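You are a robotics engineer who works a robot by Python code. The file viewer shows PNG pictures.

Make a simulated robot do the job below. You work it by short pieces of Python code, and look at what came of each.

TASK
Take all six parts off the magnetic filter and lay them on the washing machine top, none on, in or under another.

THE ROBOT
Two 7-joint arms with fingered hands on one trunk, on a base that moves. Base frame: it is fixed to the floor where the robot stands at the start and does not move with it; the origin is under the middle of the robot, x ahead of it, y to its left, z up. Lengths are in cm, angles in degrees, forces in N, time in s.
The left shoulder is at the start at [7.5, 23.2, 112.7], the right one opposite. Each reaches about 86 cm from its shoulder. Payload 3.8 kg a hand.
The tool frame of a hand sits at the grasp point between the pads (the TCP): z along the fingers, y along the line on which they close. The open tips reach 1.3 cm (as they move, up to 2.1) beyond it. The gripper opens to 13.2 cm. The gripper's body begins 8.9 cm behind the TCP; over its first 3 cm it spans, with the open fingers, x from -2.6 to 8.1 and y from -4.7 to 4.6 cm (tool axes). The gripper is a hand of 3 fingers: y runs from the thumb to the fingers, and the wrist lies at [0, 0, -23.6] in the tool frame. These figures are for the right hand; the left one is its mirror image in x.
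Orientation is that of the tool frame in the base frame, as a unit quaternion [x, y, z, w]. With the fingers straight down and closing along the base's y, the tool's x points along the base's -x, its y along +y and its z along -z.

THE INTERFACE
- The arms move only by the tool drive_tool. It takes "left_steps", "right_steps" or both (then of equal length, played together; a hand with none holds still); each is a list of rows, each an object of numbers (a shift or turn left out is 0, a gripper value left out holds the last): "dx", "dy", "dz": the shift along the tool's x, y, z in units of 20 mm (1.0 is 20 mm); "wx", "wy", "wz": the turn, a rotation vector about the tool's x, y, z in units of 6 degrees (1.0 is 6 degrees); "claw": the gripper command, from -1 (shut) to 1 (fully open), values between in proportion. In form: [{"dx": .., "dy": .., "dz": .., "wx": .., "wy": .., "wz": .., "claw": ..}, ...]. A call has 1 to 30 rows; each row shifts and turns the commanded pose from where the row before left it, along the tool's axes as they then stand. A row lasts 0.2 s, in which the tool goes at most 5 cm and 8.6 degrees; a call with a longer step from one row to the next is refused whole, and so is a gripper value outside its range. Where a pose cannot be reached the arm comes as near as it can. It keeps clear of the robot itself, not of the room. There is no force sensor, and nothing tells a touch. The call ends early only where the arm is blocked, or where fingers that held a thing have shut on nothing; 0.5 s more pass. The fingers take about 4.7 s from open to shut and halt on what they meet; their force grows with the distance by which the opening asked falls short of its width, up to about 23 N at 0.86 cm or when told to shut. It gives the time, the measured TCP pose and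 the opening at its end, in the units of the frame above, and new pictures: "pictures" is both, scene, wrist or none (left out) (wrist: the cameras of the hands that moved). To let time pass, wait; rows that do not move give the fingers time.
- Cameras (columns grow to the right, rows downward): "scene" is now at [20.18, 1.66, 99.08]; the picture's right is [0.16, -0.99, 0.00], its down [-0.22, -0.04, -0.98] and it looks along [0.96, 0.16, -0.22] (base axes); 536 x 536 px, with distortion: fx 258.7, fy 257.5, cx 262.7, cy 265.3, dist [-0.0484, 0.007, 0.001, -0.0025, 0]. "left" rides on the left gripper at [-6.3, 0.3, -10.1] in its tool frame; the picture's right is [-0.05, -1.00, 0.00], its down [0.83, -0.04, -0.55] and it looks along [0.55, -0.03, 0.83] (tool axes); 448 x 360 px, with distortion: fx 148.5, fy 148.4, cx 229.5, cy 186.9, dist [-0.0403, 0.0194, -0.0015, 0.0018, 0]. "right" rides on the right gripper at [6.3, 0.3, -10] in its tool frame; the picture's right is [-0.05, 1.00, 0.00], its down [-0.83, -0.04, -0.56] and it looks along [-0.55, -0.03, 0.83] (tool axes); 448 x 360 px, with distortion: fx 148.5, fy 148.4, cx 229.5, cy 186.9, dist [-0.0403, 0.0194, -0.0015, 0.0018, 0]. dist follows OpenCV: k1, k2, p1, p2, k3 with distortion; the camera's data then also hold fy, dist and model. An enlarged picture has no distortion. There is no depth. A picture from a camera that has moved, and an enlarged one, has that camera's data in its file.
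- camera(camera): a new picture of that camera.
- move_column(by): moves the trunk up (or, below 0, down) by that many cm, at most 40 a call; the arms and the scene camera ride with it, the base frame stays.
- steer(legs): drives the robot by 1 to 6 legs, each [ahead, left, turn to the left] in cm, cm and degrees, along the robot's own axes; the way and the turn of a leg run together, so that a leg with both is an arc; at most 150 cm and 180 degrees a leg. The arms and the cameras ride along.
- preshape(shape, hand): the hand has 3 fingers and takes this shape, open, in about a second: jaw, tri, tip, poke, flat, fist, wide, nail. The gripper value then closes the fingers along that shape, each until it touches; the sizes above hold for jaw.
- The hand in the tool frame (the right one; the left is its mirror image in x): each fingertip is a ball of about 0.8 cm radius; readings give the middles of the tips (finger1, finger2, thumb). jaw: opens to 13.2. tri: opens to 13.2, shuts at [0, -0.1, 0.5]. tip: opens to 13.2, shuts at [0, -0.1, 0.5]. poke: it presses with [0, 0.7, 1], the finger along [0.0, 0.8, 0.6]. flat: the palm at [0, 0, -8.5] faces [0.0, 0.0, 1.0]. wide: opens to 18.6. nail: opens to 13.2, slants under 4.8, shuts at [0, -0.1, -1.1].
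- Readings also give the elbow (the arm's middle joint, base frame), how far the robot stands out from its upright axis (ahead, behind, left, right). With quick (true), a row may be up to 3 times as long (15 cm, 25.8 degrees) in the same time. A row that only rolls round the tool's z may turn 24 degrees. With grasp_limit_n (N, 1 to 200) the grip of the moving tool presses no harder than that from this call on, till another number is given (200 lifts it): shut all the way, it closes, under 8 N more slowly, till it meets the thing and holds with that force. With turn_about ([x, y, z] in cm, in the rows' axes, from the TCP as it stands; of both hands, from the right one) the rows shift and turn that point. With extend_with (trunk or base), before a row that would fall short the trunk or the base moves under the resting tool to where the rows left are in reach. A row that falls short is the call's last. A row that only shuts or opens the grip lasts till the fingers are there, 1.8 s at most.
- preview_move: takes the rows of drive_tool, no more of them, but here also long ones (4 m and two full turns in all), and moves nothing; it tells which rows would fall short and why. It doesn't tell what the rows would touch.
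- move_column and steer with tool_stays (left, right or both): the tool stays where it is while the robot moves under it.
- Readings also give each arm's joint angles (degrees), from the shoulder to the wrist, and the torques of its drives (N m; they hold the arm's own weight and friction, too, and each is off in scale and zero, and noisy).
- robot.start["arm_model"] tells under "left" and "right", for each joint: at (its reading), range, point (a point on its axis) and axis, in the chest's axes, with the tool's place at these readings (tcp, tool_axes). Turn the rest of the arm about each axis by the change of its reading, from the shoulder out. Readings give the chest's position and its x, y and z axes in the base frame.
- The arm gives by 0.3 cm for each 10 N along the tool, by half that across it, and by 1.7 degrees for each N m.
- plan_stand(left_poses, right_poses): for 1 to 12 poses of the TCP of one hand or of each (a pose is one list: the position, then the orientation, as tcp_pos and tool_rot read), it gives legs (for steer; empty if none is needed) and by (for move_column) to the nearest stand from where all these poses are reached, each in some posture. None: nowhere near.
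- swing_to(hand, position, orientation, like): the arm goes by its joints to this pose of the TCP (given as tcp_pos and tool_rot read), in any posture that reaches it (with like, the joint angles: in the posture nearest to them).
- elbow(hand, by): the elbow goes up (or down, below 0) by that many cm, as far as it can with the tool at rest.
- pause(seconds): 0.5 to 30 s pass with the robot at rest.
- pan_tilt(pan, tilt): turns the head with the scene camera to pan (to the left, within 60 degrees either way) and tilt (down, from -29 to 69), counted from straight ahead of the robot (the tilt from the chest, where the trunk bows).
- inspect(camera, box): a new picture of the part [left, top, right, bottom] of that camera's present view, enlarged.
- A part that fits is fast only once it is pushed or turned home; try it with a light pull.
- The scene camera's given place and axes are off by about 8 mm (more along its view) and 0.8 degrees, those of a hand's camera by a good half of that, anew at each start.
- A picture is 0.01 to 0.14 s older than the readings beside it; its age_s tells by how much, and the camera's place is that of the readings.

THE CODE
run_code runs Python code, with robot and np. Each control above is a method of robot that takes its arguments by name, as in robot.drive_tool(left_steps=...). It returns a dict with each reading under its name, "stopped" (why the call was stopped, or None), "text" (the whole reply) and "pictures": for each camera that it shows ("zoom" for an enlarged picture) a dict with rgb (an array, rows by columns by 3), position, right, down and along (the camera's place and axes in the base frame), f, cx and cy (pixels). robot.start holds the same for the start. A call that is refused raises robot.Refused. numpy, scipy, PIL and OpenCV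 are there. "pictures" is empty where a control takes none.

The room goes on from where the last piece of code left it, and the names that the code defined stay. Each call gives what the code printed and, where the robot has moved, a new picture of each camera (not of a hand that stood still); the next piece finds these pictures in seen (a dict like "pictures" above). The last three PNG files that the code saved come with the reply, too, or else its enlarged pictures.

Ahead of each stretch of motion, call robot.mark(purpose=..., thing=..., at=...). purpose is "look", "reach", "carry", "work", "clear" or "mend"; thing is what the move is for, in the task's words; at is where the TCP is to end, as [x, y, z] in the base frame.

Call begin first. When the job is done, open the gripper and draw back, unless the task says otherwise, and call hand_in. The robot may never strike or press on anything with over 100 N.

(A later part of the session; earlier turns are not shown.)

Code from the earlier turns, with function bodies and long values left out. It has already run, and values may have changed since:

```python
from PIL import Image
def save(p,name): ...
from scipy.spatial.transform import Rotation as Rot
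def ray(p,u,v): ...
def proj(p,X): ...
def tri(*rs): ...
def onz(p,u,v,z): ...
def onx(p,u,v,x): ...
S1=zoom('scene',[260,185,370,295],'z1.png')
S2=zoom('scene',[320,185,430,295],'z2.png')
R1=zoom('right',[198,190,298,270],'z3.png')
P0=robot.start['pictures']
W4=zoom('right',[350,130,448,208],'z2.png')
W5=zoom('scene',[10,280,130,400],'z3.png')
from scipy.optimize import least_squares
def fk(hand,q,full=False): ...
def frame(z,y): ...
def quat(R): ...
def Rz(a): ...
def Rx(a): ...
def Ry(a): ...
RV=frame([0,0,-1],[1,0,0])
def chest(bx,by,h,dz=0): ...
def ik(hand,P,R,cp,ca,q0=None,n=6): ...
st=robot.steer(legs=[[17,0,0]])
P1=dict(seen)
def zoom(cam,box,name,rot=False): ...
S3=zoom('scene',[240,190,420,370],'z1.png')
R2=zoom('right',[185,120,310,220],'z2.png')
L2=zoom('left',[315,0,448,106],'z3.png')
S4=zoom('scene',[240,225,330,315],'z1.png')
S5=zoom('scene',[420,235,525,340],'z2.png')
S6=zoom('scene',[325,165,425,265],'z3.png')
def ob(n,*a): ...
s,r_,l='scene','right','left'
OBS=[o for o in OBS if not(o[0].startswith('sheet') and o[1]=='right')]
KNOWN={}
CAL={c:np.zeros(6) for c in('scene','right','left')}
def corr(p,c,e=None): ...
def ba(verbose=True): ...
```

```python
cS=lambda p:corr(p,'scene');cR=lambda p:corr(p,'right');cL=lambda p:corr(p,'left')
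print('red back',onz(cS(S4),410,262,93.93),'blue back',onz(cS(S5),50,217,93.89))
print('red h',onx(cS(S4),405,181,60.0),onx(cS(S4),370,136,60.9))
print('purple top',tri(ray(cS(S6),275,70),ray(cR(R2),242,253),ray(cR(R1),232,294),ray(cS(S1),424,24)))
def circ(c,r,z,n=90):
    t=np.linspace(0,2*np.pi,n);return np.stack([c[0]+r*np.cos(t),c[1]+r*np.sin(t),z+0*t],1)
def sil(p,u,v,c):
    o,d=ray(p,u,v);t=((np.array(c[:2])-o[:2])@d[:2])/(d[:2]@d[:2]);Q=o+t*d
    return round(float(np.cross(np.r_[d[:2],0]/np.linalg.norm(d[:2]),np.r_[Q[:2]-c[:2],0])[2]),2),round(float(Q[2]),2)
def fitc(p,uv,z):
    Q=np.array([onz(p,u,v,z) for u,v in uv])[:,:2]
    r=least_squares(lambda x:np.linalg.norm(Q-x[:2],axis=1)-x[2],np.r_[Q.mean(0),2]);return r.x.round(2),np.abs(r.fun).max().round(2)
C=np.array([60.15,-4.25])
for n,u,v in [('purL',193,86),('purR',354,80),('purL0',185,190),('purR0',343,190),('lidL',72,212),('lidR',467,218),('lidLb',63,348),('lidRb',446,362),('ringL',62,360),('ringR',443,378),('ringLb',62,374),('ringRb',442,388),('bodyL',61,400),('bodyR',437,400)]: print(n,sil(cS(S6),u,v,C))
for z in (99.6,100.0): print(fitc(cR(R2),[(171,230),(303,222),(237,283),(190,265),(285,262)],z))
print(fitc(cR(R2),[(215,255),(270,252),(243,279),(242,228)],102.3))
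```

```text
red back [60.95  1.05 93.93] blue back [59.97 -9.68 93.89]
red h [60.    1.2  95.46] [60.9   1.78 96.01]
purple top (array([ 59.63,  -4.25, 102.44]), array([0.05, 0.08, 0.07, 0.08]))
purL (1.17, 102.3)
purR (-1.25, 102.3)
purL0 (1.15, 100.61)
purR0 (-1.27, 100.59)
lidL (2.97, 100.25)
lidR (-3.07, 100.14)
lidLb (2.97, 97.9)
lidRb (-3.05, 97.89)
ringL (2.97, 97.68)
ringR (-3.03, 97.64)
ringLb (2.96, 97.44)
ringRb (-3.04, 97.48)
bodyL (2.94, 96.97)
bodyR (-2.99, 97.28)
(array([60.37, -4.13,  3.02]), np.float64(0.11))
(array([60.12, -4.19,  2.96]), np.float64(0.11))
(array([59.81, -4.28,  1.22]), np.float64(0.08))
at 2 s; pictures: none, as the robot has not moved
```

```python
from scipy.spatial.transform import Slerp
CMD={h:(np.array(st[h+'_tcp_pos'],float),Rot.from_quat(st[h+'_tool_rot']).as_matrix()) for h in('left','right')}
def claw(o): return float(np.clip(o/13.2*2-1,-1,1))
def path(hand,wps,v=3.5,w=7.5,rad=3.0,n=None,ease=True):
    """wps: list of (pos,R or None); corners rounded; returns poses, one a row"""
    Ps=[CMD[hand][0]];Rs=[CMD[hand][1]]
    for p,R in wps: Ps.append(np.array(p,float));Rs.append(Rs[-1] if R is None else R)
    L=[max(np.linalg.norm(Ps[i+1]-Ps[i])/v,np.degrees(Rot.from_matrix(Rs[i].T@Rs[i+1]).magnitude())/w,1e-6) for i in range(len(wps))]
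    T=np.r_[0,np.cumsum(L)];sl=Slerp(T,Rot.from_matrix(Rs));Ps=np.array(Ps)
    lin=lambda t:np.array([np.interp(t,T,Ps[:,k]) for k in range(3)])
    def pos(t):
        for i in range(1,len(T)-1):
            a=min(.5,rad/max(np.linalg.norm(Ps[i]-Ps[i-1]),1e-6))*L[i-1];b=min(.5,rad/max(np.linalg.norm(Ps[i+1]-Ps[i]),1e-6))*L[i]
            if T[i]-a<t<T[i]+b:
                u=(t-T[i]+a)/(a+b);return (1-u)**2*lin(T[i]-a)+2*u*(1-u)*Ps[i]+u*u*lin(T[i]+b)
        return lin(t)
    N=n or int(np.ceil(T[-1]+(2 if ease else 0)-1e-6))
    sp=np.ones(N)
    if ease: sp=np.minimum(1,np.minimum(np.arange(1,N+1),np.arange(N,0,-1))/3)
    ts=np.minimum(np.cumsum(sp)/sp.sum()*T[-1],T[-1])
    return [(pos(t),sl(t).as_matrix()) for t in ts]
def rows(hand,poses,op=None):
    p,R=CMD[hand];out=[]
    for i,(q,S) in enumerate(poses):
        d=R.T@(q-p)/2;w=np.degrees(Rot.from_matrix(R.T@S).as_rotvec())/6
        row=dict(zip(['dx','dy','dz','wx','wy','wz'],map(float,np.r_[d,w])))
        o=op.get(i) if isinstance(op,dict) else op
        if o is not None: row['claw']=claw(o)
        out.append(row);p,R=q,S
    return out
def show(h):
    R=Rot.from_quat(st[h+'_tool_rot']).as_matrix()
    print(h,'t',st['time'],'tcp',st[h+'_tcp_pos'],'cmd',CMD[h][0].round(2),'rot err',np.degrees(Rot.from_matrix(R@CMD[h][1].T).as_rotvec()).round(1),'open',st[h+'_opening'],'\n  q',st[h+'_joint angles'],'tq',st[h+'_joint torques'],'\n  tips',np.array(st[h+'_fingertips']).tolist(),'elbow',st[h+'_elbow'],'chest',st['chest position'],'stopped:',st['stopped'])
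def go(left=None,right=None,lo=None,ro=None,preview=False,**kw):
    global st
    a={}
    n=max(len(x) for x in(left,right) if x)
    if left: left=left+[left[-1]]*(n-len(left));a['left_steps']=rows('left',left,lo)
    if right: right=right+[right[-1]]*(n-len(right));a['right_steps']=rows('right',right,ro)
    if preview: print(n,robot.preview_move(**a)['text']);return
    st=robot.drive_tool(**a,**kw)
    for h,x in(('left',left),('right',right)):
        if x:
            CMD[h]=x[-1];show(h)
    if st['stopped']: print(st['text'])
    return st
def sync(h): CMD[h]=(np.array(st[h+'_tcp_pos'],float),Rot.from_quat(st[h+'_tool_rot']).as_matrix())
def hold(h,n=1): return [CMD[h]]*n
yaw=-7;RH=Rz(yaw)@RV
RED=np.array([60.87,3.57,95.15]);BLUE=np.array([59.04,-11.99,95.12]);C=np.array([60.0,-4.22])
lp=path('left',[(RED+[0,1,12],RH),(RED+[0,0,4.5],RH)],n=18)
rp=path('right',[([53,-32,107],Rz(70)@CMD['right'][1])],n=13)
go(lp,rp,lo=4,preview=True)
zoom('left',[230,130,400,266],'z1.png');
```

```text
18 every row is in reach
left fingertips at the last pose, as now bent (base frame): [[68.1, 1.4, 99.2], [68.4, 3.8, 99.2], [53.5, 4.5, 99.3]]
right fingertips at the last pose, as now bent (base frame): [[45.7, -30.6, 106.5], [46.5, -28.3, 106.5], [60.1, -34.6, 106.6]]
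at 2 s; pictures: scene, z1.png
```

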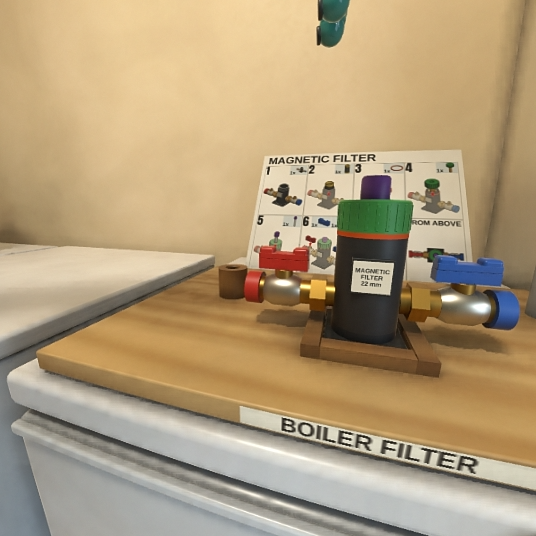

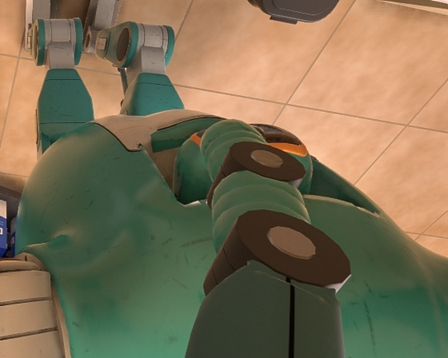

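```python
robot.mark(purpose='reach',thing='red handle',at=RED.tolist())
go(lp,rp,lo=4)
L3=zoom('left',[150,90,310,250],'z1.png');R3=zoom('right',[200,170,330,290],'z2.png');S7=zoom('scene',[210,140,370,300],'z3.png')
```

```text
left t 5.5 tcp [55.44, 11.66, 111.41] cmd [60.87  3.57 99.65] rot err [-0.3 -0.2 35.9] open 3.97 
  q [130.0, 64.6, -62.9, 111.5, -58.3, 105.0, -68.3] tq [13.29, 3.1, 3.86, -1.46, 0.0, -0.1, 0.0] 
  tips [[-1.22, 2.83, 0.53], [1.17, 2.83, 0.5], [-0.04, -2.86, 0.44]] elbow [49.2, 39.37, 125.55] chest [20.19, 0.04, 110.65] stopped: stopped in row 12 (right hand): the arm was blocked; the commanded pose is now the measured one
right t 5.5 tcp [53.39, -25.33, 107.79] cmd [ 53. -32. 107.] rot err [ -0.    0.1 -14.5] open 13.18 
  q [111.7, 89.4, -50.9, 123.3, 121.0, -107.1, -78.0] tq [9.47, 3.32, 4.47, -3.09, 0.01, 0.05, 0.11] 
  tips [[1.22, 7.45, 0.54], [-1.19, 7.42, 0.52], [0.05, -7.49, 0.33]] elbow [40.44, -50.36, 121.21] chest [20.19, 0.04, 110.65] stopped: stopped in row 12 (right hand): the arm was blocked; the commanded pose is now the measured one
time: 5.5
left_tcp_pos: [55.44, 11.66, 111.41]
left_tool_rot: [0.508, 0.861, 0.0, 0.003]
left_opening: 3.97
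left_shape: jaw
left_fingertips: [[-1.22, 2.83, 0.53], [1.17, 2.83, 0.5], [-0.04, -2.86, 0.44]]
left_joint angles: [130.0, 64.6, -62.9, 111.5, -58.3, 105.0, -68.3]
left_joint torques: [13.29, 3.1, 3.86, -1.46, 0.0, -0.1, 0.0]
left_elbow: [49.2, 39.37, 125.55]
right_tcp_pos: [53.39, -25.33, 107.79]
right_tool_rot: [-0.466, 0.885, 0.001, -0.001]
right_opening: 13.18
right_shape: jaw
right_fingertips: [[1.22, 7.45, 0.54], [-1.19, 7.42, 0.52], [0.05, -7.49, 0.33]]
right_joint angles: [111.7, 89.4, -50.9, 123.3, 121.0, -107.1, -78.0]
right_joint torques: [9.47, 3.32, 4.47, -3.09, 0.01, 0.05, 0.11]
right_elbow: [40.44, -50.36, 121.21]
left joints allow a turn about the tool's z of: [110.0, -260.0]
right joints allow a turn about the tool's z of: [250.0, -90.0]
trunk travel left (down, up): [-40.6, 7.6]
robot x, y, heading: [17.05, 0.0, 0.1]
stands out: [44.9, 28.0, 46.1, 56.8]
chest position: [20.19, 0.04, 110.65]
chest axes: [[0.9201, 0.0007, -0.3916], [-0.0009, 1.0, -0.0003], [0.3916, 0.0006, 0.9201]]
head pan, tilt: [9.2, 12.6]
stopped in row 12 (right hand): the arm was blocked; the commanded pose is now the measured one
at 5 s; pictures: scene, right, left, z1.png, z2.png, z3.png
```

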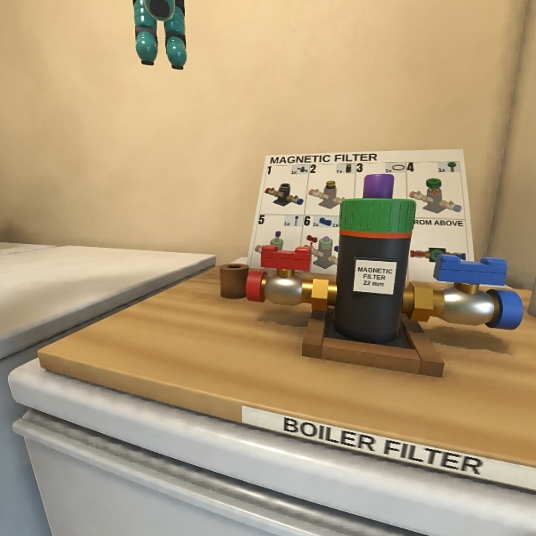

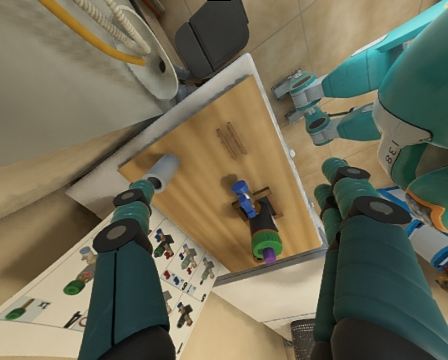

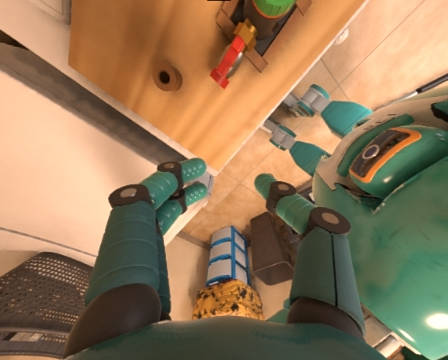

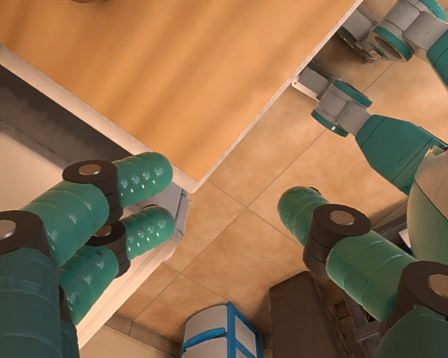

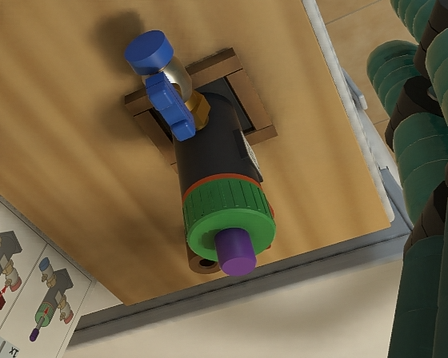

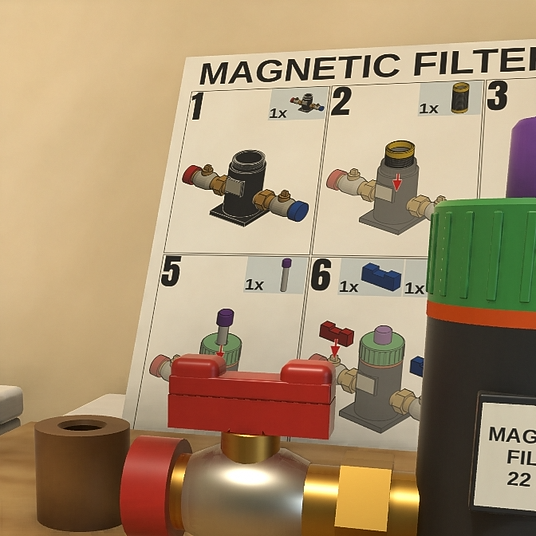

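```python
sync('left');sync('right');P2=dict(seen)
for u,v in [(120,138),(107,100),(0,102),(143,140),(158,97)]: print(u,v,onz(P0['right'],u,v,0))
print(tri(ray(P0['right'],107,100),ray(P1['right'],93,69)))
za=zoom('right',[0,0,224,180],'z1.png');zb=zoom('right',[0,100,224,280],'z2.png');zc=zoom('scene',[400,0,536,330],'z3.png')
```

```text
120 138 [ 58.14 -97.96   0.  ]
107 100 [ 31.64 -94.95   0.  ]
0 102 [  31.7  -167.57    0.  ]
143 140 [ 60.83 -79.58   0.  ]
158 97 [ 31.92 -57.81   0.  ]
(array([ 31.63, -94.04,   1.07]), array([0.11, 0.11]))
at 5 s; pictures: z1.png, z2.png, z3.png
```

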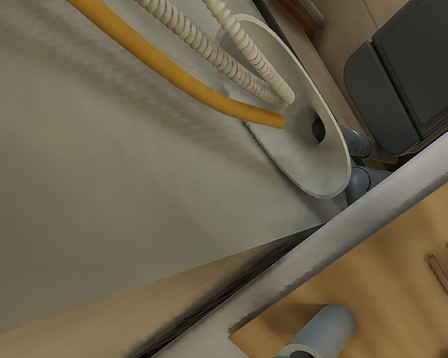

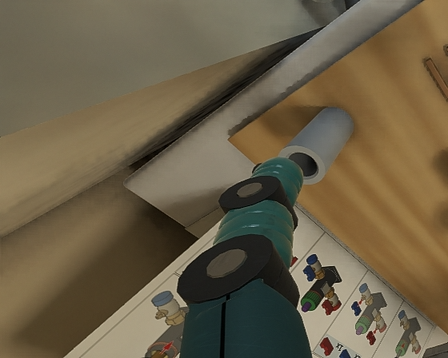

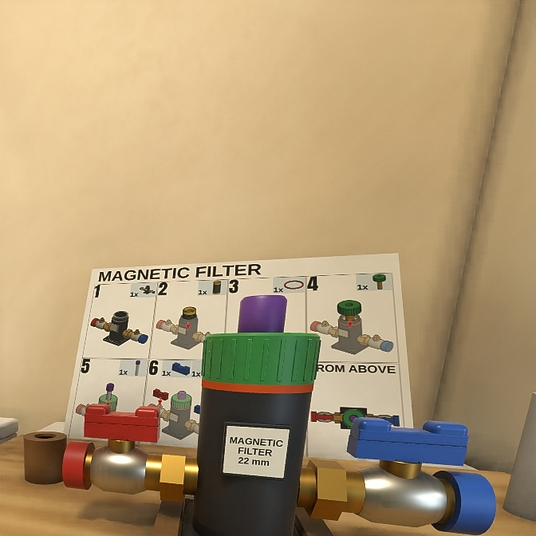

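```python
robot.mark(purpose='look',thing='what blocked the right arm',at=st['right_tcp_pos'])
st=robot.pan_tilt(pan=-60,tilt=-29);print(st['head pan, tilt']);p=st['pictures']['scene'];print({k:v for k,v in p.items() if k!='rgb'})
print(proj(p,[[40.4,-50.4,121.2],[36,-60,121]]))
```

```text
[-45.9, 0.0]
{'position': array([ 34.08,  -7.17, 101.26]), 'right': array([-0.7178, -0.6963,  0.    ]), 'down': array([ 0.,  0., -1.]), 'along': array([ 6.963e-01, -7.178e-01, -1.000e-04]), 'f': 258.7, 'cx': 262.7, 'cy': 265.3, 'fy': 257.5, 'dist': array([-0.0484,  0.007 ,  0.001 , -0.0025,  0.    ]), 'model': 'radial', 'age_s': 0.036}
[[441.29510328 126.43958897]
 [483.87305148 142.45735901]]
at 7 s; pictures: scene
```

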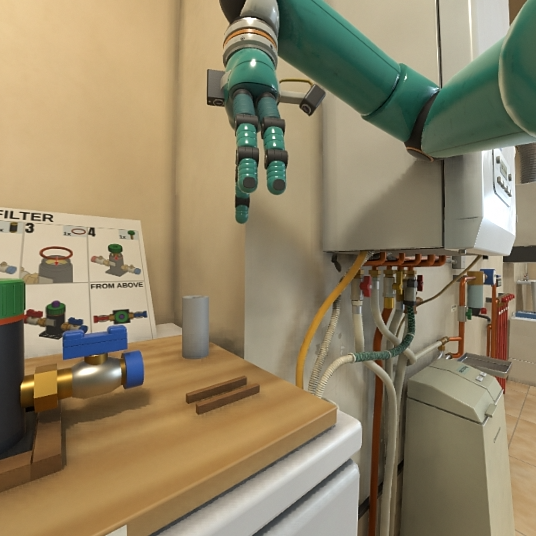

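```python
zb=zoom('scene',[190,10,340,230],'z0.png')
robot.mark(purpose='look',thing='magnetic filter',at=st['left_tcp_pos'])
st=robot.pan_tilt(pan=12,tilt=12)
robot.mark(purpose='reach',thing='red handle',at=RED.tolist())
lp=path('left',[(RED+[0,1,11],RH),(RED+[0,0,3.5],RH)],n=11)
rp=path('right',[([64,-25.5,108],Rz(78)@frame([0,0,-1],[0,1,0])),([72,-30,108],Rz(100)@frame([0,0,-1],[0,1,0]))],n=11,rad=5)
go(lp,rp,lo=3.6)
L3=zoom('left',[150,90,310,250],'z1.png');R3=zoom('right',[170,170,310,290],'z2.png');S7=zoom('scene',[220,140,380,300],'z3.png')
```

```text
left t 11.4 tcp [60.74, 3.62, 98.6] cmd [60.87  3.57 98.65] rot err [0.1 0.1 0. ] open 3.68 
  q [119.2, 48.4, -71.1, 105.3, -75.7, 94.3, -102.7] tq [16.12, 5.09, 4.65, -0.51, -0.04, -0.09, 0.0] 
  tips [[-1.2, 2.58, 0.51], [1.24, 2.55, 0.55], [0.02, -2.69, 0.42]] elbow [55.3, 32.62, 119.45] chest [20.35, 0.07, 110.8] stopped: None
right t 11.4 tcp [71.83, -29.98, 107.78] cmd [ 72. -30. 108.] rot err [ 0.   0.4 -0.2] open 13.18 
  q [117.0, 72.7, -66.0, 79.2, 102.3, -109.7, -153.4] tq [13.89, 3.76, 5.04, -0.64, -0.18, 0.05, 0.08] 
  tips [[1.22, 7.45, 0.54], [-1.19, 7.42, 0.52], [0.05, -7.49, 0.33]] elbow [48.05, -44.32, 120.87] chest [20.35, 0.07, 110.8] stopped: None
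at 11 s; pictures: scene, right, left, z1.png, z2.png, z3.png
```

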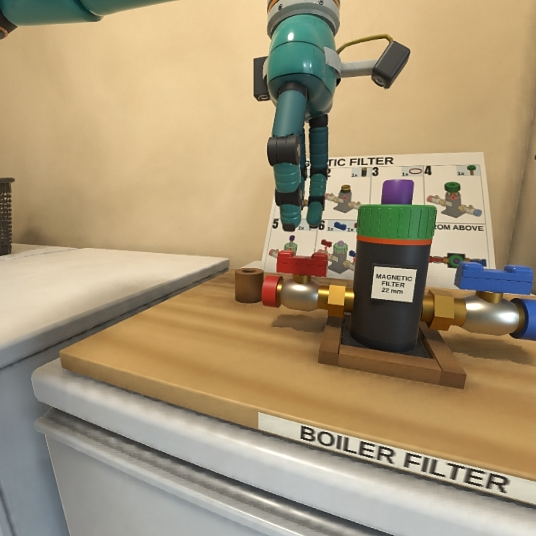

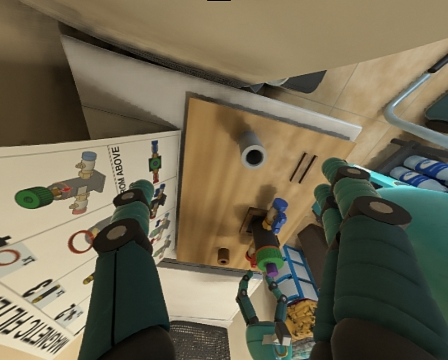

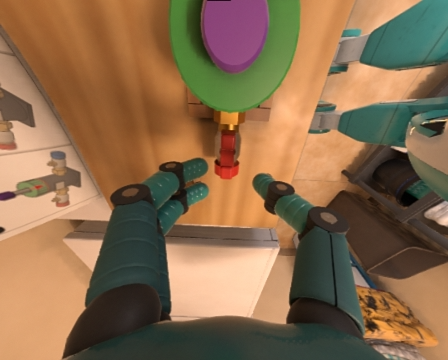

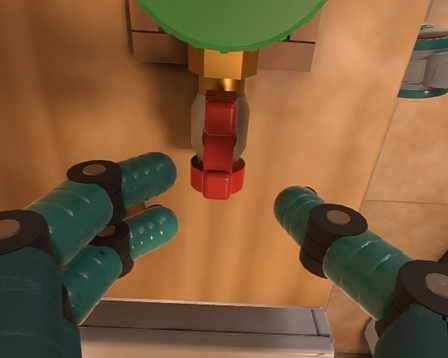

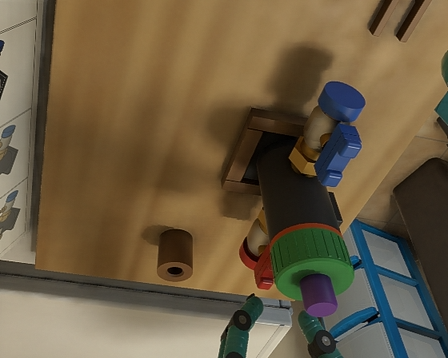

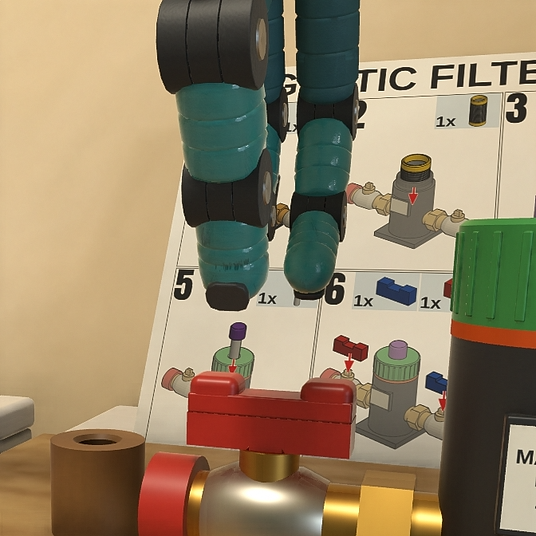

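```python
from PIL import ImageDraw
def tips(h):
    R=Rot.from_quat(st[h+'_tool_rot']).as_matrix();return np.array(st[h+'_tcp_pos'])+np.array(st[h+'_fingertips'])@R.T
def overlay(p,cam,name,curves=(),balls=(),r=0.8,k=2):
    q=corr(p,cam);im=Image.fromarray(np.asarray(p['rgb']).astype('uint8'));im=im.resize((im.width*k,im.height*k),Image.LANCZOS);d=ImageDraw.Draw(im)
    for c in curves: d.line([tuple(x) for x in (proj(q,c)+.5)*k],fill=(255,255,0),width=1)
    for b in balls:
        w=b-q['position'];w/=np.linalg.norm(w);a=np.cross(w,[.1,.2,1]);a/=np.linalg.norm(a);e=np.cross(w,a);t=np.linspace(0,6.283,40)[:,None]
        d.line([tuple(x) for x in (proj(q,b+r*(np.cos(t)*a+np.sin(t)*e))+.5)*k],fill=(255,0,255),width=1)
    im.save(name)
def rect(c,a,b,z,yw=-7): return np.array([c[0],c[1],z])+np.array([[a,b,0],[a,-b,0],[-a,-b,0],[-a,b,0],[a,b,0]])@Rz(yw).T
model=lambda:[rect(RED,.6,2.45,93.9),rect(RED,.6,2.45,95.45),rect(BLUE,.6,2.45,93.9),rect(BLUE,.6,2.45,95.45),circ(C,3,100.3),circ(C,3,97.55),circ(C,1.2,102.3)]
T3=tips('left');P3=dict(seen)
overlay(L3,'left','z1.png',model(),T3);overlay(R3,'right','z2.png',model(),T3);overlay(S7,'scene','z3.png',model(),T3)
```

```text
at 11 s; pictures: z1.png, z2.png, z3.png
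```

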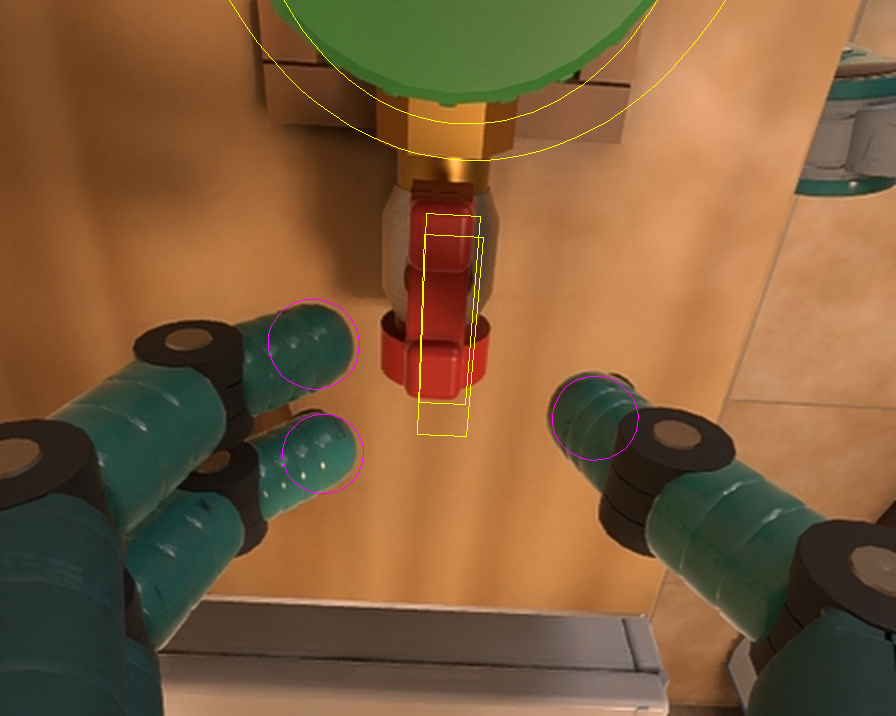

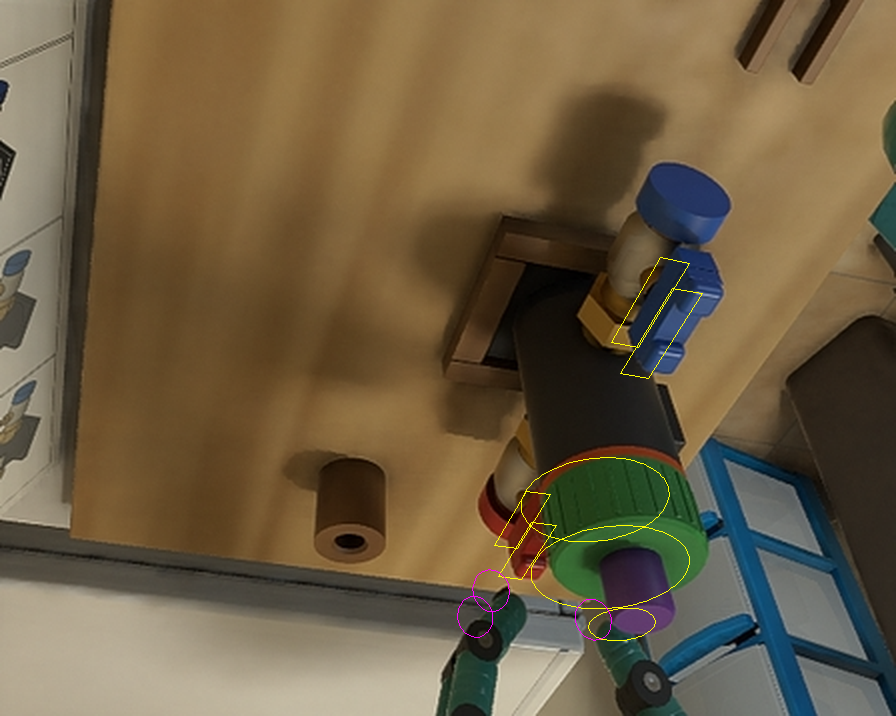

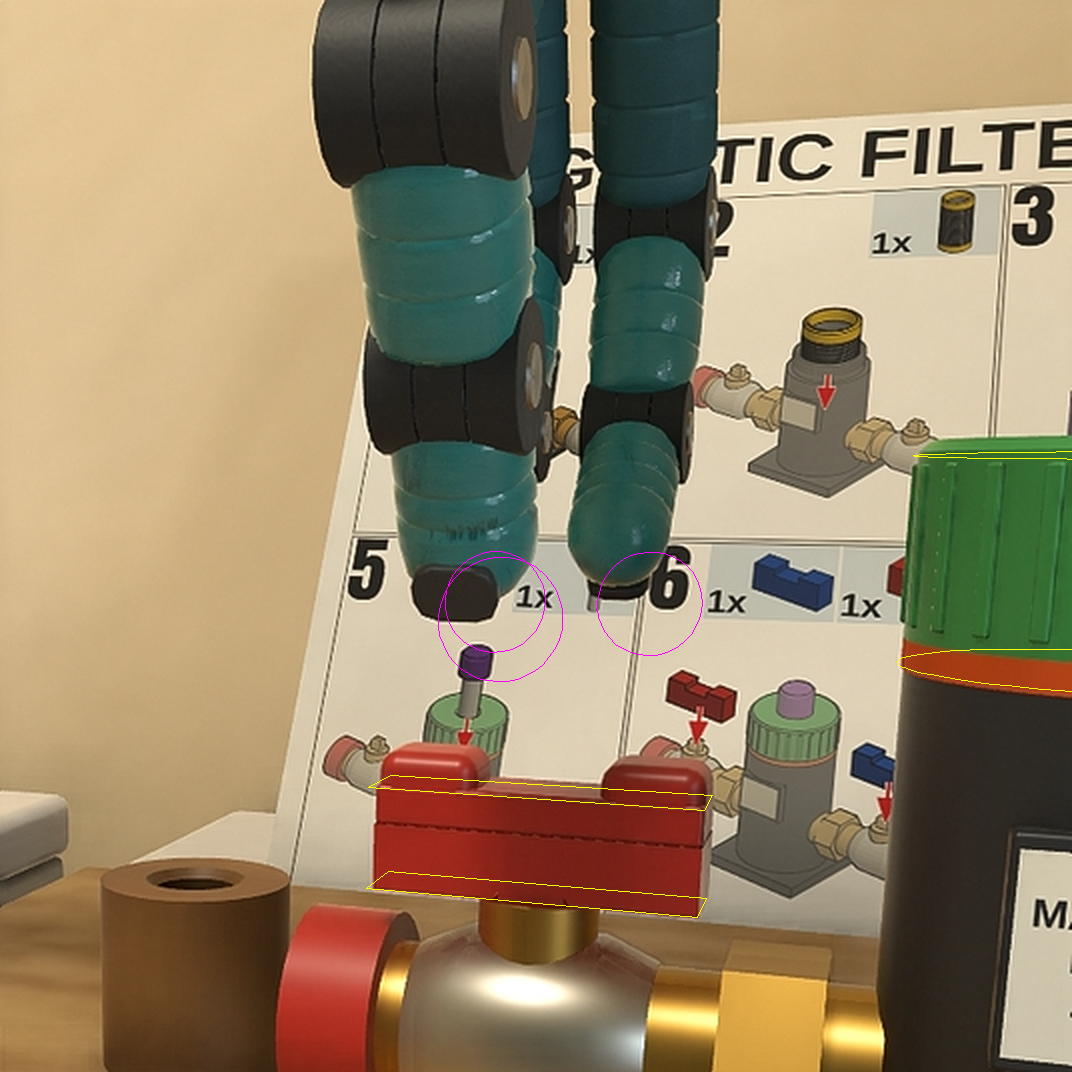

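```python
def ob2(n,*a): ob(n,*[(c,p,u/2-.5,v/2-.5) for c,p,u,v in a])
KNOWN.update(t1=T3[0],t2=T3[1],t3=T3[2])
ob2('t1',(s,S7,620,530),(l,L3,308,346),(r_,R3,508,607))
ob2('t2',(l,L3,317,452))
ob2('t3',(s,S7,467,541),(l,L3,590,414),(r_,R3,613,638))
ob2('redBR',(l,L3,473,183),(s,S7,703,916));ob2('redBL',(s,S7,373,889))
ob2('redKR',(l,L3,412,180));ob('redKR',(s,S4,410,262))
ob2('frTL',(l,L3,624,141));ob2('frKL',(l,L3,266,122),(r_,R3,443,371));ob('frKL',(l,L2,184,17))
ob2('pur',(r_,R3,642,612));ob('pur',(r_,R2,242,253),(r_,R1,232,294),(s,S6,275,70),(s,S1,424,24))
X=ba()
S8=zoom('scene',[230,0,430,240],'z3.png');
```

```text
scene [ 0.42  0.49 -1.15 -0.14 -0.28 -0.52]
right [-0.38 -0.39  0.68  0.28 -0.12 -0.22]
left [ 0.13 -0.21 -0.01  0.02 -0.19 -0.21]
blueBL [ 58.81 -10.11  92.95]
blueBR [ 58.28 -14.93  92.95]
frBL [55.69  1.03 86.69]
frKL [65.88 -0.23 87.69]
frTL [55.56  1.02 87.94]
frTR [54.31 -9.32 87.93]
labBL [57.28 -2.93 92.06]
labBR [56.89 -5.91 92.16]
labTL [57.28 -2.94 94.73]
labTR [56.88 -5.91 94.74]
pur [ 59.89  -4.78 101.47]
redBL [60.67  5.54 92.96]
redBR [60.07  0.69 92.98]
redKR [61.43  0.56 92.88]
sheetTL [102.19  11.58 111.44]
sheetTR [ 97.66 -30.42 111.31]
wknob [47.2  42.54 78.72]
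wstrip [51.3  34.12 84.93]
rms 0.86 [('labTL', 'right', 3.0), ('frTL', 'left', 3.7), ('redBL', 'right', 2.2), ('t1', 'scene', 2.3)]
at 11 s; pictures: z3.png
```

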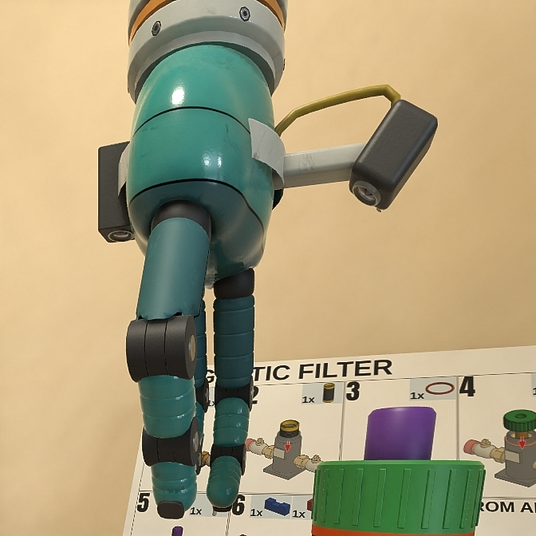

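```python
RED=np.array([61.05,3.03,94.25]);BLUE=np.array([59.22,-12.6,94.25]);C=np.array([60.13,-4.78])
def syncp(h): CMD[h]=(np.array(st[h+'_tcp_pos'],float),CMD[h][1])
syncp('left')
lp=path('left',[(RED,RH)],v=1.5);n=len(lp)
go(lp+[lp[-1]],lo={0:3.0,n:0},grasp_limit_n=20)
A=zoom('scene',[250,220,480,400],'z1.png')
robot.mark(purpose='work',thing='red handle',at=(RED+[0,0,2]).tolist())
go(path('left',[(RED+[0,0,.6],RH)],v=.3,ease=False))
B=zoom('scene',[250,220,480,400],'z2.png');zoom('left',[170,110,290,206],'z3.png');
```

```text
left t 14.4 tcp [61.11, 3.0, 94.28] cmd [61.05  3.03 94.25] rot err [0.1 0.1 0. ] open 1.07 
  q [115.2, 46.7, -73.4, 106.1, -80.6, 90.9, -101.9] tq [17.47, 4.87, 4.97, -0.27, 0.32, 0.01, -0.03] 
  tips [[-1.2, 1.17, 0.55], [1.21, 1.21, 0.5], [0.03, -1.31, 0.27]] elbow [55.6, 32.21, 117.15] chest [20.38, 0.07, 110.8] stopped: None
left t 15.1 tcp [60.83, 2.79, 94.71] cmd [61.05  3.03 94.85] rot err [0.1 0.1 0. ] open 1.08 
  q [115.7, 46.6, -73.1, 106.0, -80.0, 91.2, -101.8] tq [19.42, 6.13, 5.67, -0.74, 0.1, 0.48, -0.03] 
  tips [[-1.2, 1.17, 0.55], [1.21, 1.21, 0.5], [0.03, -1.31, 0.27]] elbow [55.64, 32.37, 117.07] chest [20.33, -0.05, 110.79] stopped: None
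at 15 s; pictures: scene, left, z1.png, z2.png, z3.png
```

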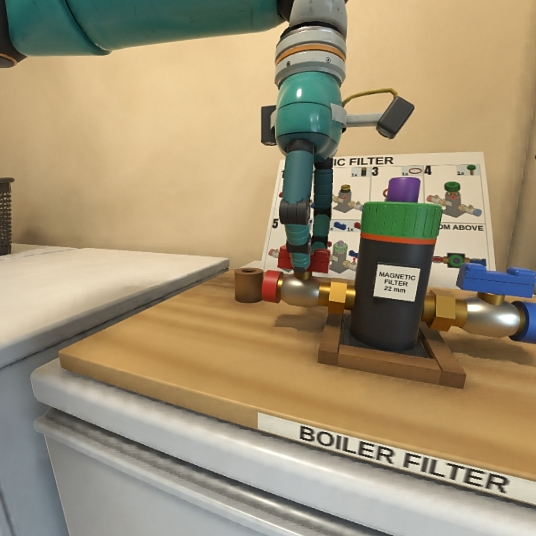

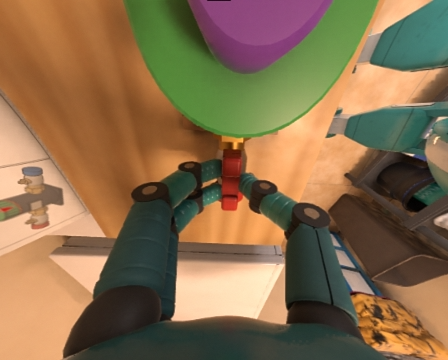

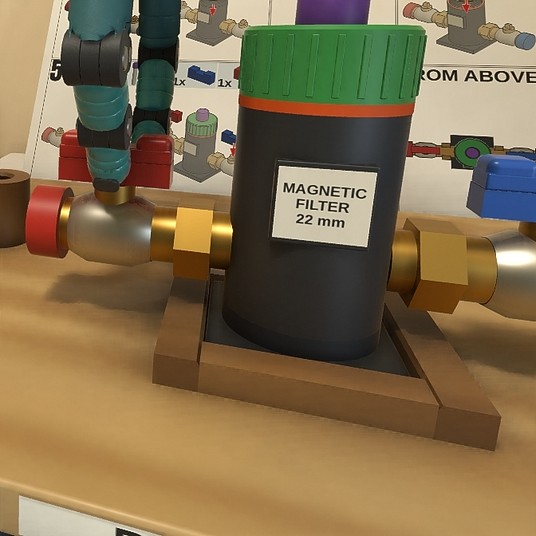

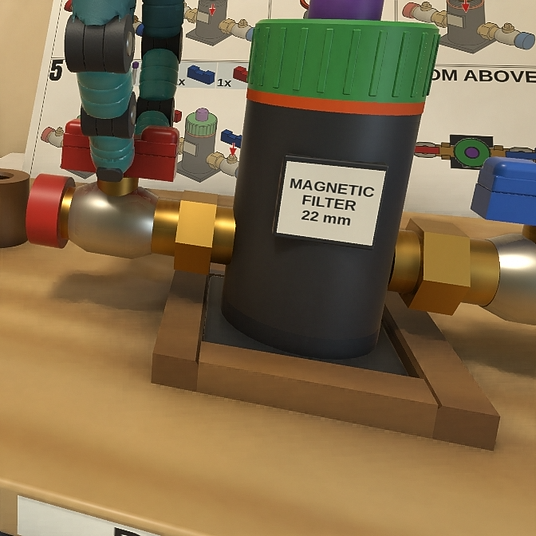

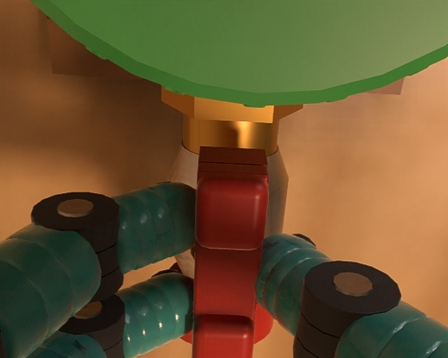

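```python
def RA(p,d=0,up=False):
    h=yaw+d
    return Rz(h)@frame([np.cos(np.radians(p)),0,-np.sin(np.radians(p))],[0,-1 if up else 1,0])
def cpose(): return np.array(st['chest position']),np.array(st['chest axes']).T
cp,ca=cpose()
for up in (False,True):
  for p in (20,30,40):
    R=RA(p,0,up);G=np.array([59.7,-4.73,93.8])
    e=ik('right',G,R,cp,ca,n=4);el=cp+ca@fk('right',e[2],True)[2][3]
    print(up,p,e,el.round())
    if not up:
        go(right=path('right',[([58,-16,106],RA(75)),(G-5*R[:,2],R),(G,R)],v=5,w=8.5),preview=True)
```

```text
False 20 (np.float64(0.0), 6, [28, -7, -48, 138, -59, -91, -62]) [ 26. -17.  78.]
23 right hand would fall short: row 17, 18, 19, 20, 21 (row 17: joint 4, 6 at its end (1 is at the shoulder); short by 0.7 cm and 2.0 degrees; the last pose is in reach with the trunk moved by -5.0 cm; with extend_with the robot looks for a place from which the rows are in reach)
right fingertips at the last pose, as now bent (base frame): [[60.7, 2.6, 92.3], [61.5, 2.5, 94.6], [59.1, -12.2, 93.5]]
False 30 (np.float64(0.0), 5, [34, -13, -42, 139, -54, -103, -70]) [ 29. -13.  80.]
21 right hand would fall short: row 17, 18, 19 (row 17: joint 4, 6 at its end (1 is at the shoulder); short by 1.9 cm and 6.0 degrees; another posture of the arm reaches the last pose; with extend_with the robot looks for a place from which the rows are in reach)
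right fingertips at the last pose, as now bent (base frame): [[60.4, 2.6, 92.3], [61.6, 2.5, 94.4], [59.1, -12.2, 93.4]]
False 40 (np.float64(0.0), 4, [129, 37, -97, 140, 55, -102, 49]) [ 56. -25. 122.]
20 every row is in reach
right fingertips at the last pose, as now bent (base frame): [[60.2, 2.7, 92.4], [61.8, 2.5, 94.2], [59.1, -12.2, 93.4]]
True 20 (np.float64(0.0), 6, [27, -8, -47, 138, 121, 90, -63]) [ 26. -16.  79.]
True 30 (np.float64(0.0), 5, [33, -14, -42, 139, -54, -102, 109]) [ 28. -13.  80.]
True 40 (np.float64(0.0), 4, [141, 34, -108, 140, 59, -90, -124]) [ 53. -22. 128.]
at 15 s; pictures: scene
```

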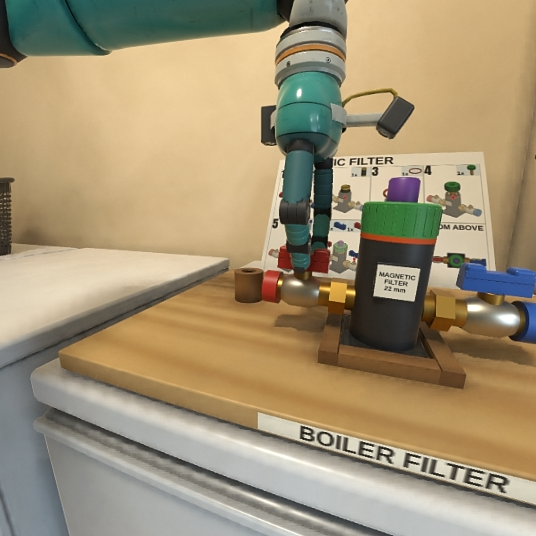

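```python
Rl=RH;P3t=np.array([60.74,3.62,98.6])
for n,a,b in [('distal',(196,452),(339,217)),('middle',(188,349),(441,284))]:
    Q,e=tri(ray(cS(S8),*a),ray(cL(L3),*b));print(n,(Rl.T@(Q-P3t)).round(2),e)
def onplane(p,u,v,P,nrm):
    o,d=ray(p,u,v);return o+d*((np.array(P)-o)@nrm)/(d@nrm)
ex,ey=Rz(yaw)[:,0],Rz(yaw)[:,1];C3=np.r_[C,0]
loc=lambda Q:(Rz(-yaw)@(Q-C3)).round(2)
for n,u,v in [('pipe top',390,321),('pipe bot',385,466),('nut top L',430,297),('nut top R',518,302),('nut bot',455,510),('cap top',90,271),('cap bot',80,461),('cap end',28,370),('ball top',250,288)]: print(n,loc(onplane(cS(S4),u,v,C3,ex)))
for n,u,v in [('purL',193,86),('purR',354,80),('purL0',185,190),('lidL',72,212),('lidR',467,218),('ringL',62,354),('ringR',443,368),('ringLb',62,374),('ringRb',442,390)]: print(n,sil(cS(S6),u,v,C))
G=np.array([59.7,-4.73,94.0]);R=RA(20)
tests={'blueup':(BLUE+[0,0,8],RH),'top':([60.1,-4.8,108],RH),'mag':([60.1,-4.8,100.5],Rz(yaw)@Rx(-55)@RV),'w1':([62,42,86],RH),'w2':([74,52,87],Rz(yaw)@Rx(35)@RV)}
for b in [(12,17,-30),(11,12,-25)]:
    cp,ca=chest(*b);print(b)
    for P in (G,G-5*R[:,2]):
        e=ik('right',P,R,cp,ca,q0=[70,30,-70,120,0,-80,0],n=1);print('  R',e,(cp+ca@fk('right',e[2],True)[2][3]).round())
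    for k,(P,R_) in tests.items(): print('  ',k,ik('left',P,R_,cp,ca,n=1))
```

```text
distal [-0.95 -3.61 -1.28] [0.11 0.11]
middle [-0.99 -5.22 -4.46] [0.1 0.1]
pipe top [-0.    5.64 92.  ]
pipe bot [-0.    5.61 89.45]
nut top L [ 0.    5.   92.46]
nut top R [-0.   3.6 92.5]
nut bot [-0.    4.41 88.8 ]
cap top [-0.   10.88 92.44]
cap bot [ 0.   11.06 88.9 ]
cap end [-0.   12.05 90.52]
ball top [-0.    8.02 92.37]
purL (1.21, 101.37)
purR (-1.21, 101.38)
purL0 (1.19, 99.68)
lidL (3.01, 99.31)
lidR (-3.03, 99.22)
ringL (3.01, 96.85)
ringR (-2.98, 96.88)
ringLb (2.98, 96.5)
ringRb (-3.01, 96.52)
(12, 17, -30)
  R (np.float64(0.0), 17, [71, 31, -56, 127, -3, -84, -26]) [ 25. -27.  92.]
  R (np.float64(0.0), 7, [57, 22, -45, 137, -9, -91, -44]) [ 21. -22.  85.]
   blueup (np.float64(0.0), 24, [134, 32, -90, 63, -65, 91, -99])
   top (np.float64(0.0), 21, [138, 47, -89, 77, -62, 94, -97])
   mag (np.float64(0.0), 27, [90, 75, -57, 117, -81, 39, -97])
   w1 (np.float64(0.0), 16, [72, 126, -73, 128, -77, 59, -137])
   w2 (np.float64(0.0), 24, [78, 106, -75, 105, -106, 91, -134])
(11, 12, -25)
  R (np.float64(0.0), 17, [71, 27, -58, 127, -8, -92, -25]) [ 28. -29.  91.]
  R (np.float64(0.0), 8, [59, 17, -50, 136, -16, -98, -42]) [ 25. -23.  85.]
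   blueup (np.float64(0.0), 25, [134, 34, -89, 69, -65, 90, -100])
   top (np.float64(0.0), 21, [138, 48, -88, 81, -62, 94, -101])
   mag (np.float64(0.0), 29, [87, 75, -53, 115, -74, 42, -107])
   w1 (np.float64(0.0), 24, [71, 122, -71, 120, -76, 61, -145])
   w2 (np.float64(0.0), 27, [88, 102, -85, 97, -108, 88, -141])
at 15 s; pictures: none, as the robot has not moved
```

```python
robot.mark(purpose='mend',thing='magnetic filter',at=RED.tolist())
lp=path('left',[(RED,RH)],v=.3,ease=False);n=len(lp)
go(lp+[lp[-1]],lo={n:3.6})
robot.mark(purpose='reach',thing='magnetic filter body',at=[59.4,-4.7,94.5])
st=robot.steer(legs=[[-9.0,13.4,-28]],tool_stays='left');print(st['text'])
```

```text
left t 17.2 tcp [60.97, 3.01, 94.22] cmd [61.05  3.03 94.25] rot err [0.1 0.1 0.2] open 3.58 
  q [115.2, 46.6, -73.3, 106.2, -80.5, 91.0, -101.8] tq [16.5, 4.32, 4.5, -0.28, -0.06, -0.06, -0.02] 
  tips [[-1.22, 2.57, 0.5], [1.25, 2.62, 0.47], [-0.01, -2.75, 0.46]] elbow [55.68, 32.19, 116.88] chest [20.28, -0.01, 110.8] stopped: None
time: 19.6
left_tcp_pos: [61.0, 2.97, 94.21]
left_tool_rot: [0.749, 0.662, 0.0, -0.001]
left_opening: 3.58
left_shape: jaw
left_fingertips: [[-1.22, 2.57, 0.5], [1.25, 2.62, 0.47], [-0.01, -2.75, 0.46]]
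left_joint angles: [115.1, 46.9, -73.3, 106.0, -80.6, 91.0, -101.8]
left_joint torques: [16.89, 4.78, 4.64, -0.47, 0.01, -0.03, -0.04]
left_elbow: [55.97, 32.51, 116.98]
right_tcp_pos: [71.37, -30.32, 107.78]
right_tool_rot: [0.764, -0.646, 0.003, 0.007]
right_opening: 13.18
right_shape: jaw
right_fingertips: [[1.22, 7.45, 0.54], [-1.19, 7.42, 0.52], [0.05, -7.49, 0.33]]
right_joint angles: [117.2, 72.3, -66.2, 79.7, 101.7, -110.0, -153.3]
right_joint torques: [13.81, 3.92, 5.16, -1.17, -0.09, -0.02, 0.04]
right_elbow: [47.5, -44.35, 120.8]
trunk travel left (down, up): [-40.6, 7.5]
robot x, y, heading: [16.89, 0.28, -0.8]
stands out: [63.4, 28.0, 37.8, 50.8]
chest position: [19.97, 0.2, 110.8]
chest axes: [[0.9209, -0.0096, -0.3898], [0.0105, 0.9999, 0.0], [0.3898, -0.004, 0.9209]]
head pan, tilt: [11.9, 12.0]
stopped in leg 1: the robot was blocked (the scanner: something stands in an arm's way); the commanded pose is now the measured one
at 20 s; pictures: scene, right, left
```

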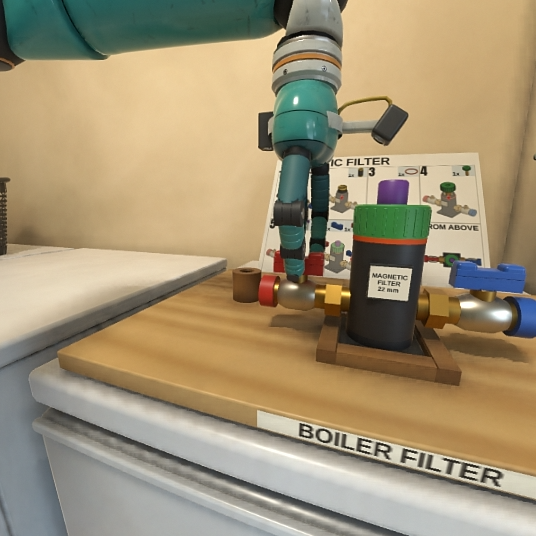

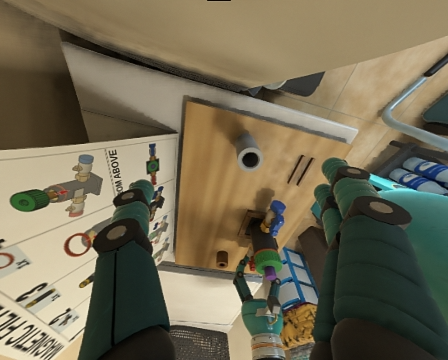

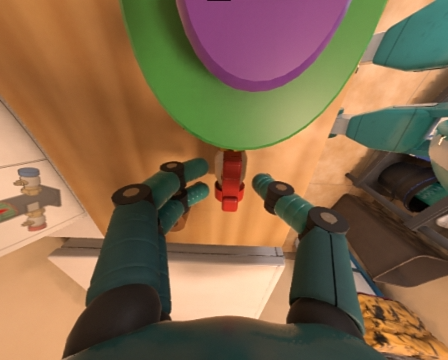

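```python
sync('left');sync('right');P4=dict(seen)
ph=dict(position=np.array([34.08,-7.17,101.26]),right=np.array([-0.7178,-0.6963,0]),down=np.array([0,0,-1.]),along=np.array([.6963,-.7178,0]),f=258.7,cx=262.7,cy=265.3,fy=257.5,dist=np.array([-0.0484,0.007,0.001,-0.0025,0]))
def tri2(*rs):
    A=np.zeros((2,2));b=np.zeros(2)
    for o,d in rs:
        d=d[:2]/np.linalg.norm(d[:2]);M=np.eye(2)-np.outer(d,d);A+=M;b+=M@o[:2]
    return np.linalg.solve(A,b).round(1)
print('corner',tri2(ray(cS(ph),245,280),ray(cR(P2['right']),0,183)),tri2(ray(cS(ph),245,280),ray(cS(P0['scene']),527,275)))
print('wall foot',onz(cR(P4['right']),150,63,0),onz(cR(P4['right']),250,87,0),onz(cR(P4['right']),275,87,0))
print('fridge edge',onz(cR(P4['right']),62,35,84.7),onz(cR(P4['right']),362,127,84.7))
print('tube top',tri(ray(cS(ph),195,297),ray(cR(P4['right']),250,160)))
print('boiler back edge',tri2(ray(cS(ph),322,200),(np.array([69.,-39,0]),np.array([-.15,-1,0]))))
```

```text
corner [ 65.6 -35.7] [ 70.8 -40.4]
wall foot [123.01 -46.52   0.  ] [ 59.08 -41.34   0.  ] [ 42.63 -43.32   0.  ]
fridge edge [ 99.39 -40.6   84.7 ] [ 43.95 -33.7   84.7 ]
tube top (array([ 68.22, -27.84,  95.66]), array([0.06, 0.06]))
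boiler back edge [ 65.8 -60.2]
at 20 s; pictures: none, as the robot has not moved
```

```python
st=robot.steer(legs=[[-3,7,0],[-4.3,7.0,-27]],tool_stays='left');print(st['text'])
```

```text
time: 25.8
left_tcp_pos: [61.06, 3.12, 94.21]
left_tool_rot: [0.75, 0.662, -0.001, 0.0]
left_opening: 3.58
left_shape: jaw
left_fingertips: [[-1.22, 2.57, 0.5], [1.25, 2.62, 0.47], [-0.01, -2.75, 0.46]]
left_joint angles: [112.3, 59.0, -74.0, 102.1, -80.3, 91.0, -91.2]
left_joint torques: [16.54, 4.57, 4.59, -0.52, -0.02, -0.04, -0.06]
left_elbow: [61.23, 33.01, 117.08]
right_tcp_pos: [46.25, -36.7, 107.74]
right_tool_rot: [-0.592, 0.806, -0.001, -0.007]
right_opening: 13.18
right_shape: jaw
right_fingertips: [[1.22, 7.45, 0.54], [-1.19, 7.42, 0.52], [0.05, -7.49, 0.33]]
right_joint angles: [117.4, 72.4, -66.1, 79.6, 101.8, -110.1, -153.3]
right_joint torques: [14.4, 3.08, 5.04, -1.35, -0.14, -0.14, 0.04]
right_elbow: [18.18, -38.44, 120.92]
trunk travel left (down, up): [-40.5, 7.6]
robot x, y, heading: [11.37, 14.99, -27.4]
stands out: [63.4, 28.0, 45.2, 50.8]
chest position: [14.29, 13.67, 110.75]
chest axes: [[0.8157, -0.4255, -0.3919], [0.4625, 0.8866, -0.0003], [0.3476, -0.181, 0.92]]
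head pan, tilt: [11.9, 12.0]
at 26 s; pictures: scene, right
```

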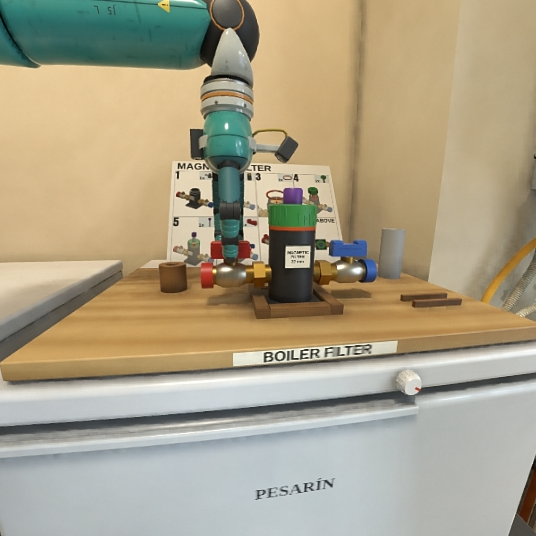

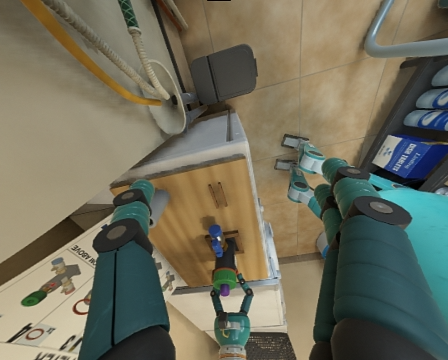

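```python
sync('right');CMD['left']=(np.array(st['left_tcp_pos']),RH)
model=lambda:[rect(RED,.68,2.45,92.95),rect(RED,.68,2.45,94.5),rect(BLUE,.68,2.45,92.95),rect(BLUE,.68,2.45,94.5),circ(C,3,99.3),circ(C,3,96.5),circ(C,1.2,101.4)]
a=zoom('scene',[195,160,385,330],None);overlay(a,'scene','z1.png',model(),tips('left'))
a=zoom('right',[185,220,285,305],None);overlay(a,'right','z2.png',model(),tips('left'))
a=zoom('left',[130,60,330,220],None);overlay(a,'left','z3.png',model(),tips('left'))
RG=RA(20);G=np.r_[C,94.5]-0.85*ex
PRE=G-5.5*RG[:,2]
rp=path('right',[([51,-17,102],RA(42,28)),(PRE,RG)],rad=6)
go(right=rp,ro=7.0,preview=True)
```

```text
17 every row is in reach
right fingertips at the last pose, as now bent (base frame): [[55.1, 3.2, 95.1], [55.9, 3.1, 97.4], [53.6, -11.6, 96.3]]
at 26 s; pictures: scene, z1.png, z2.png, z3.png
```

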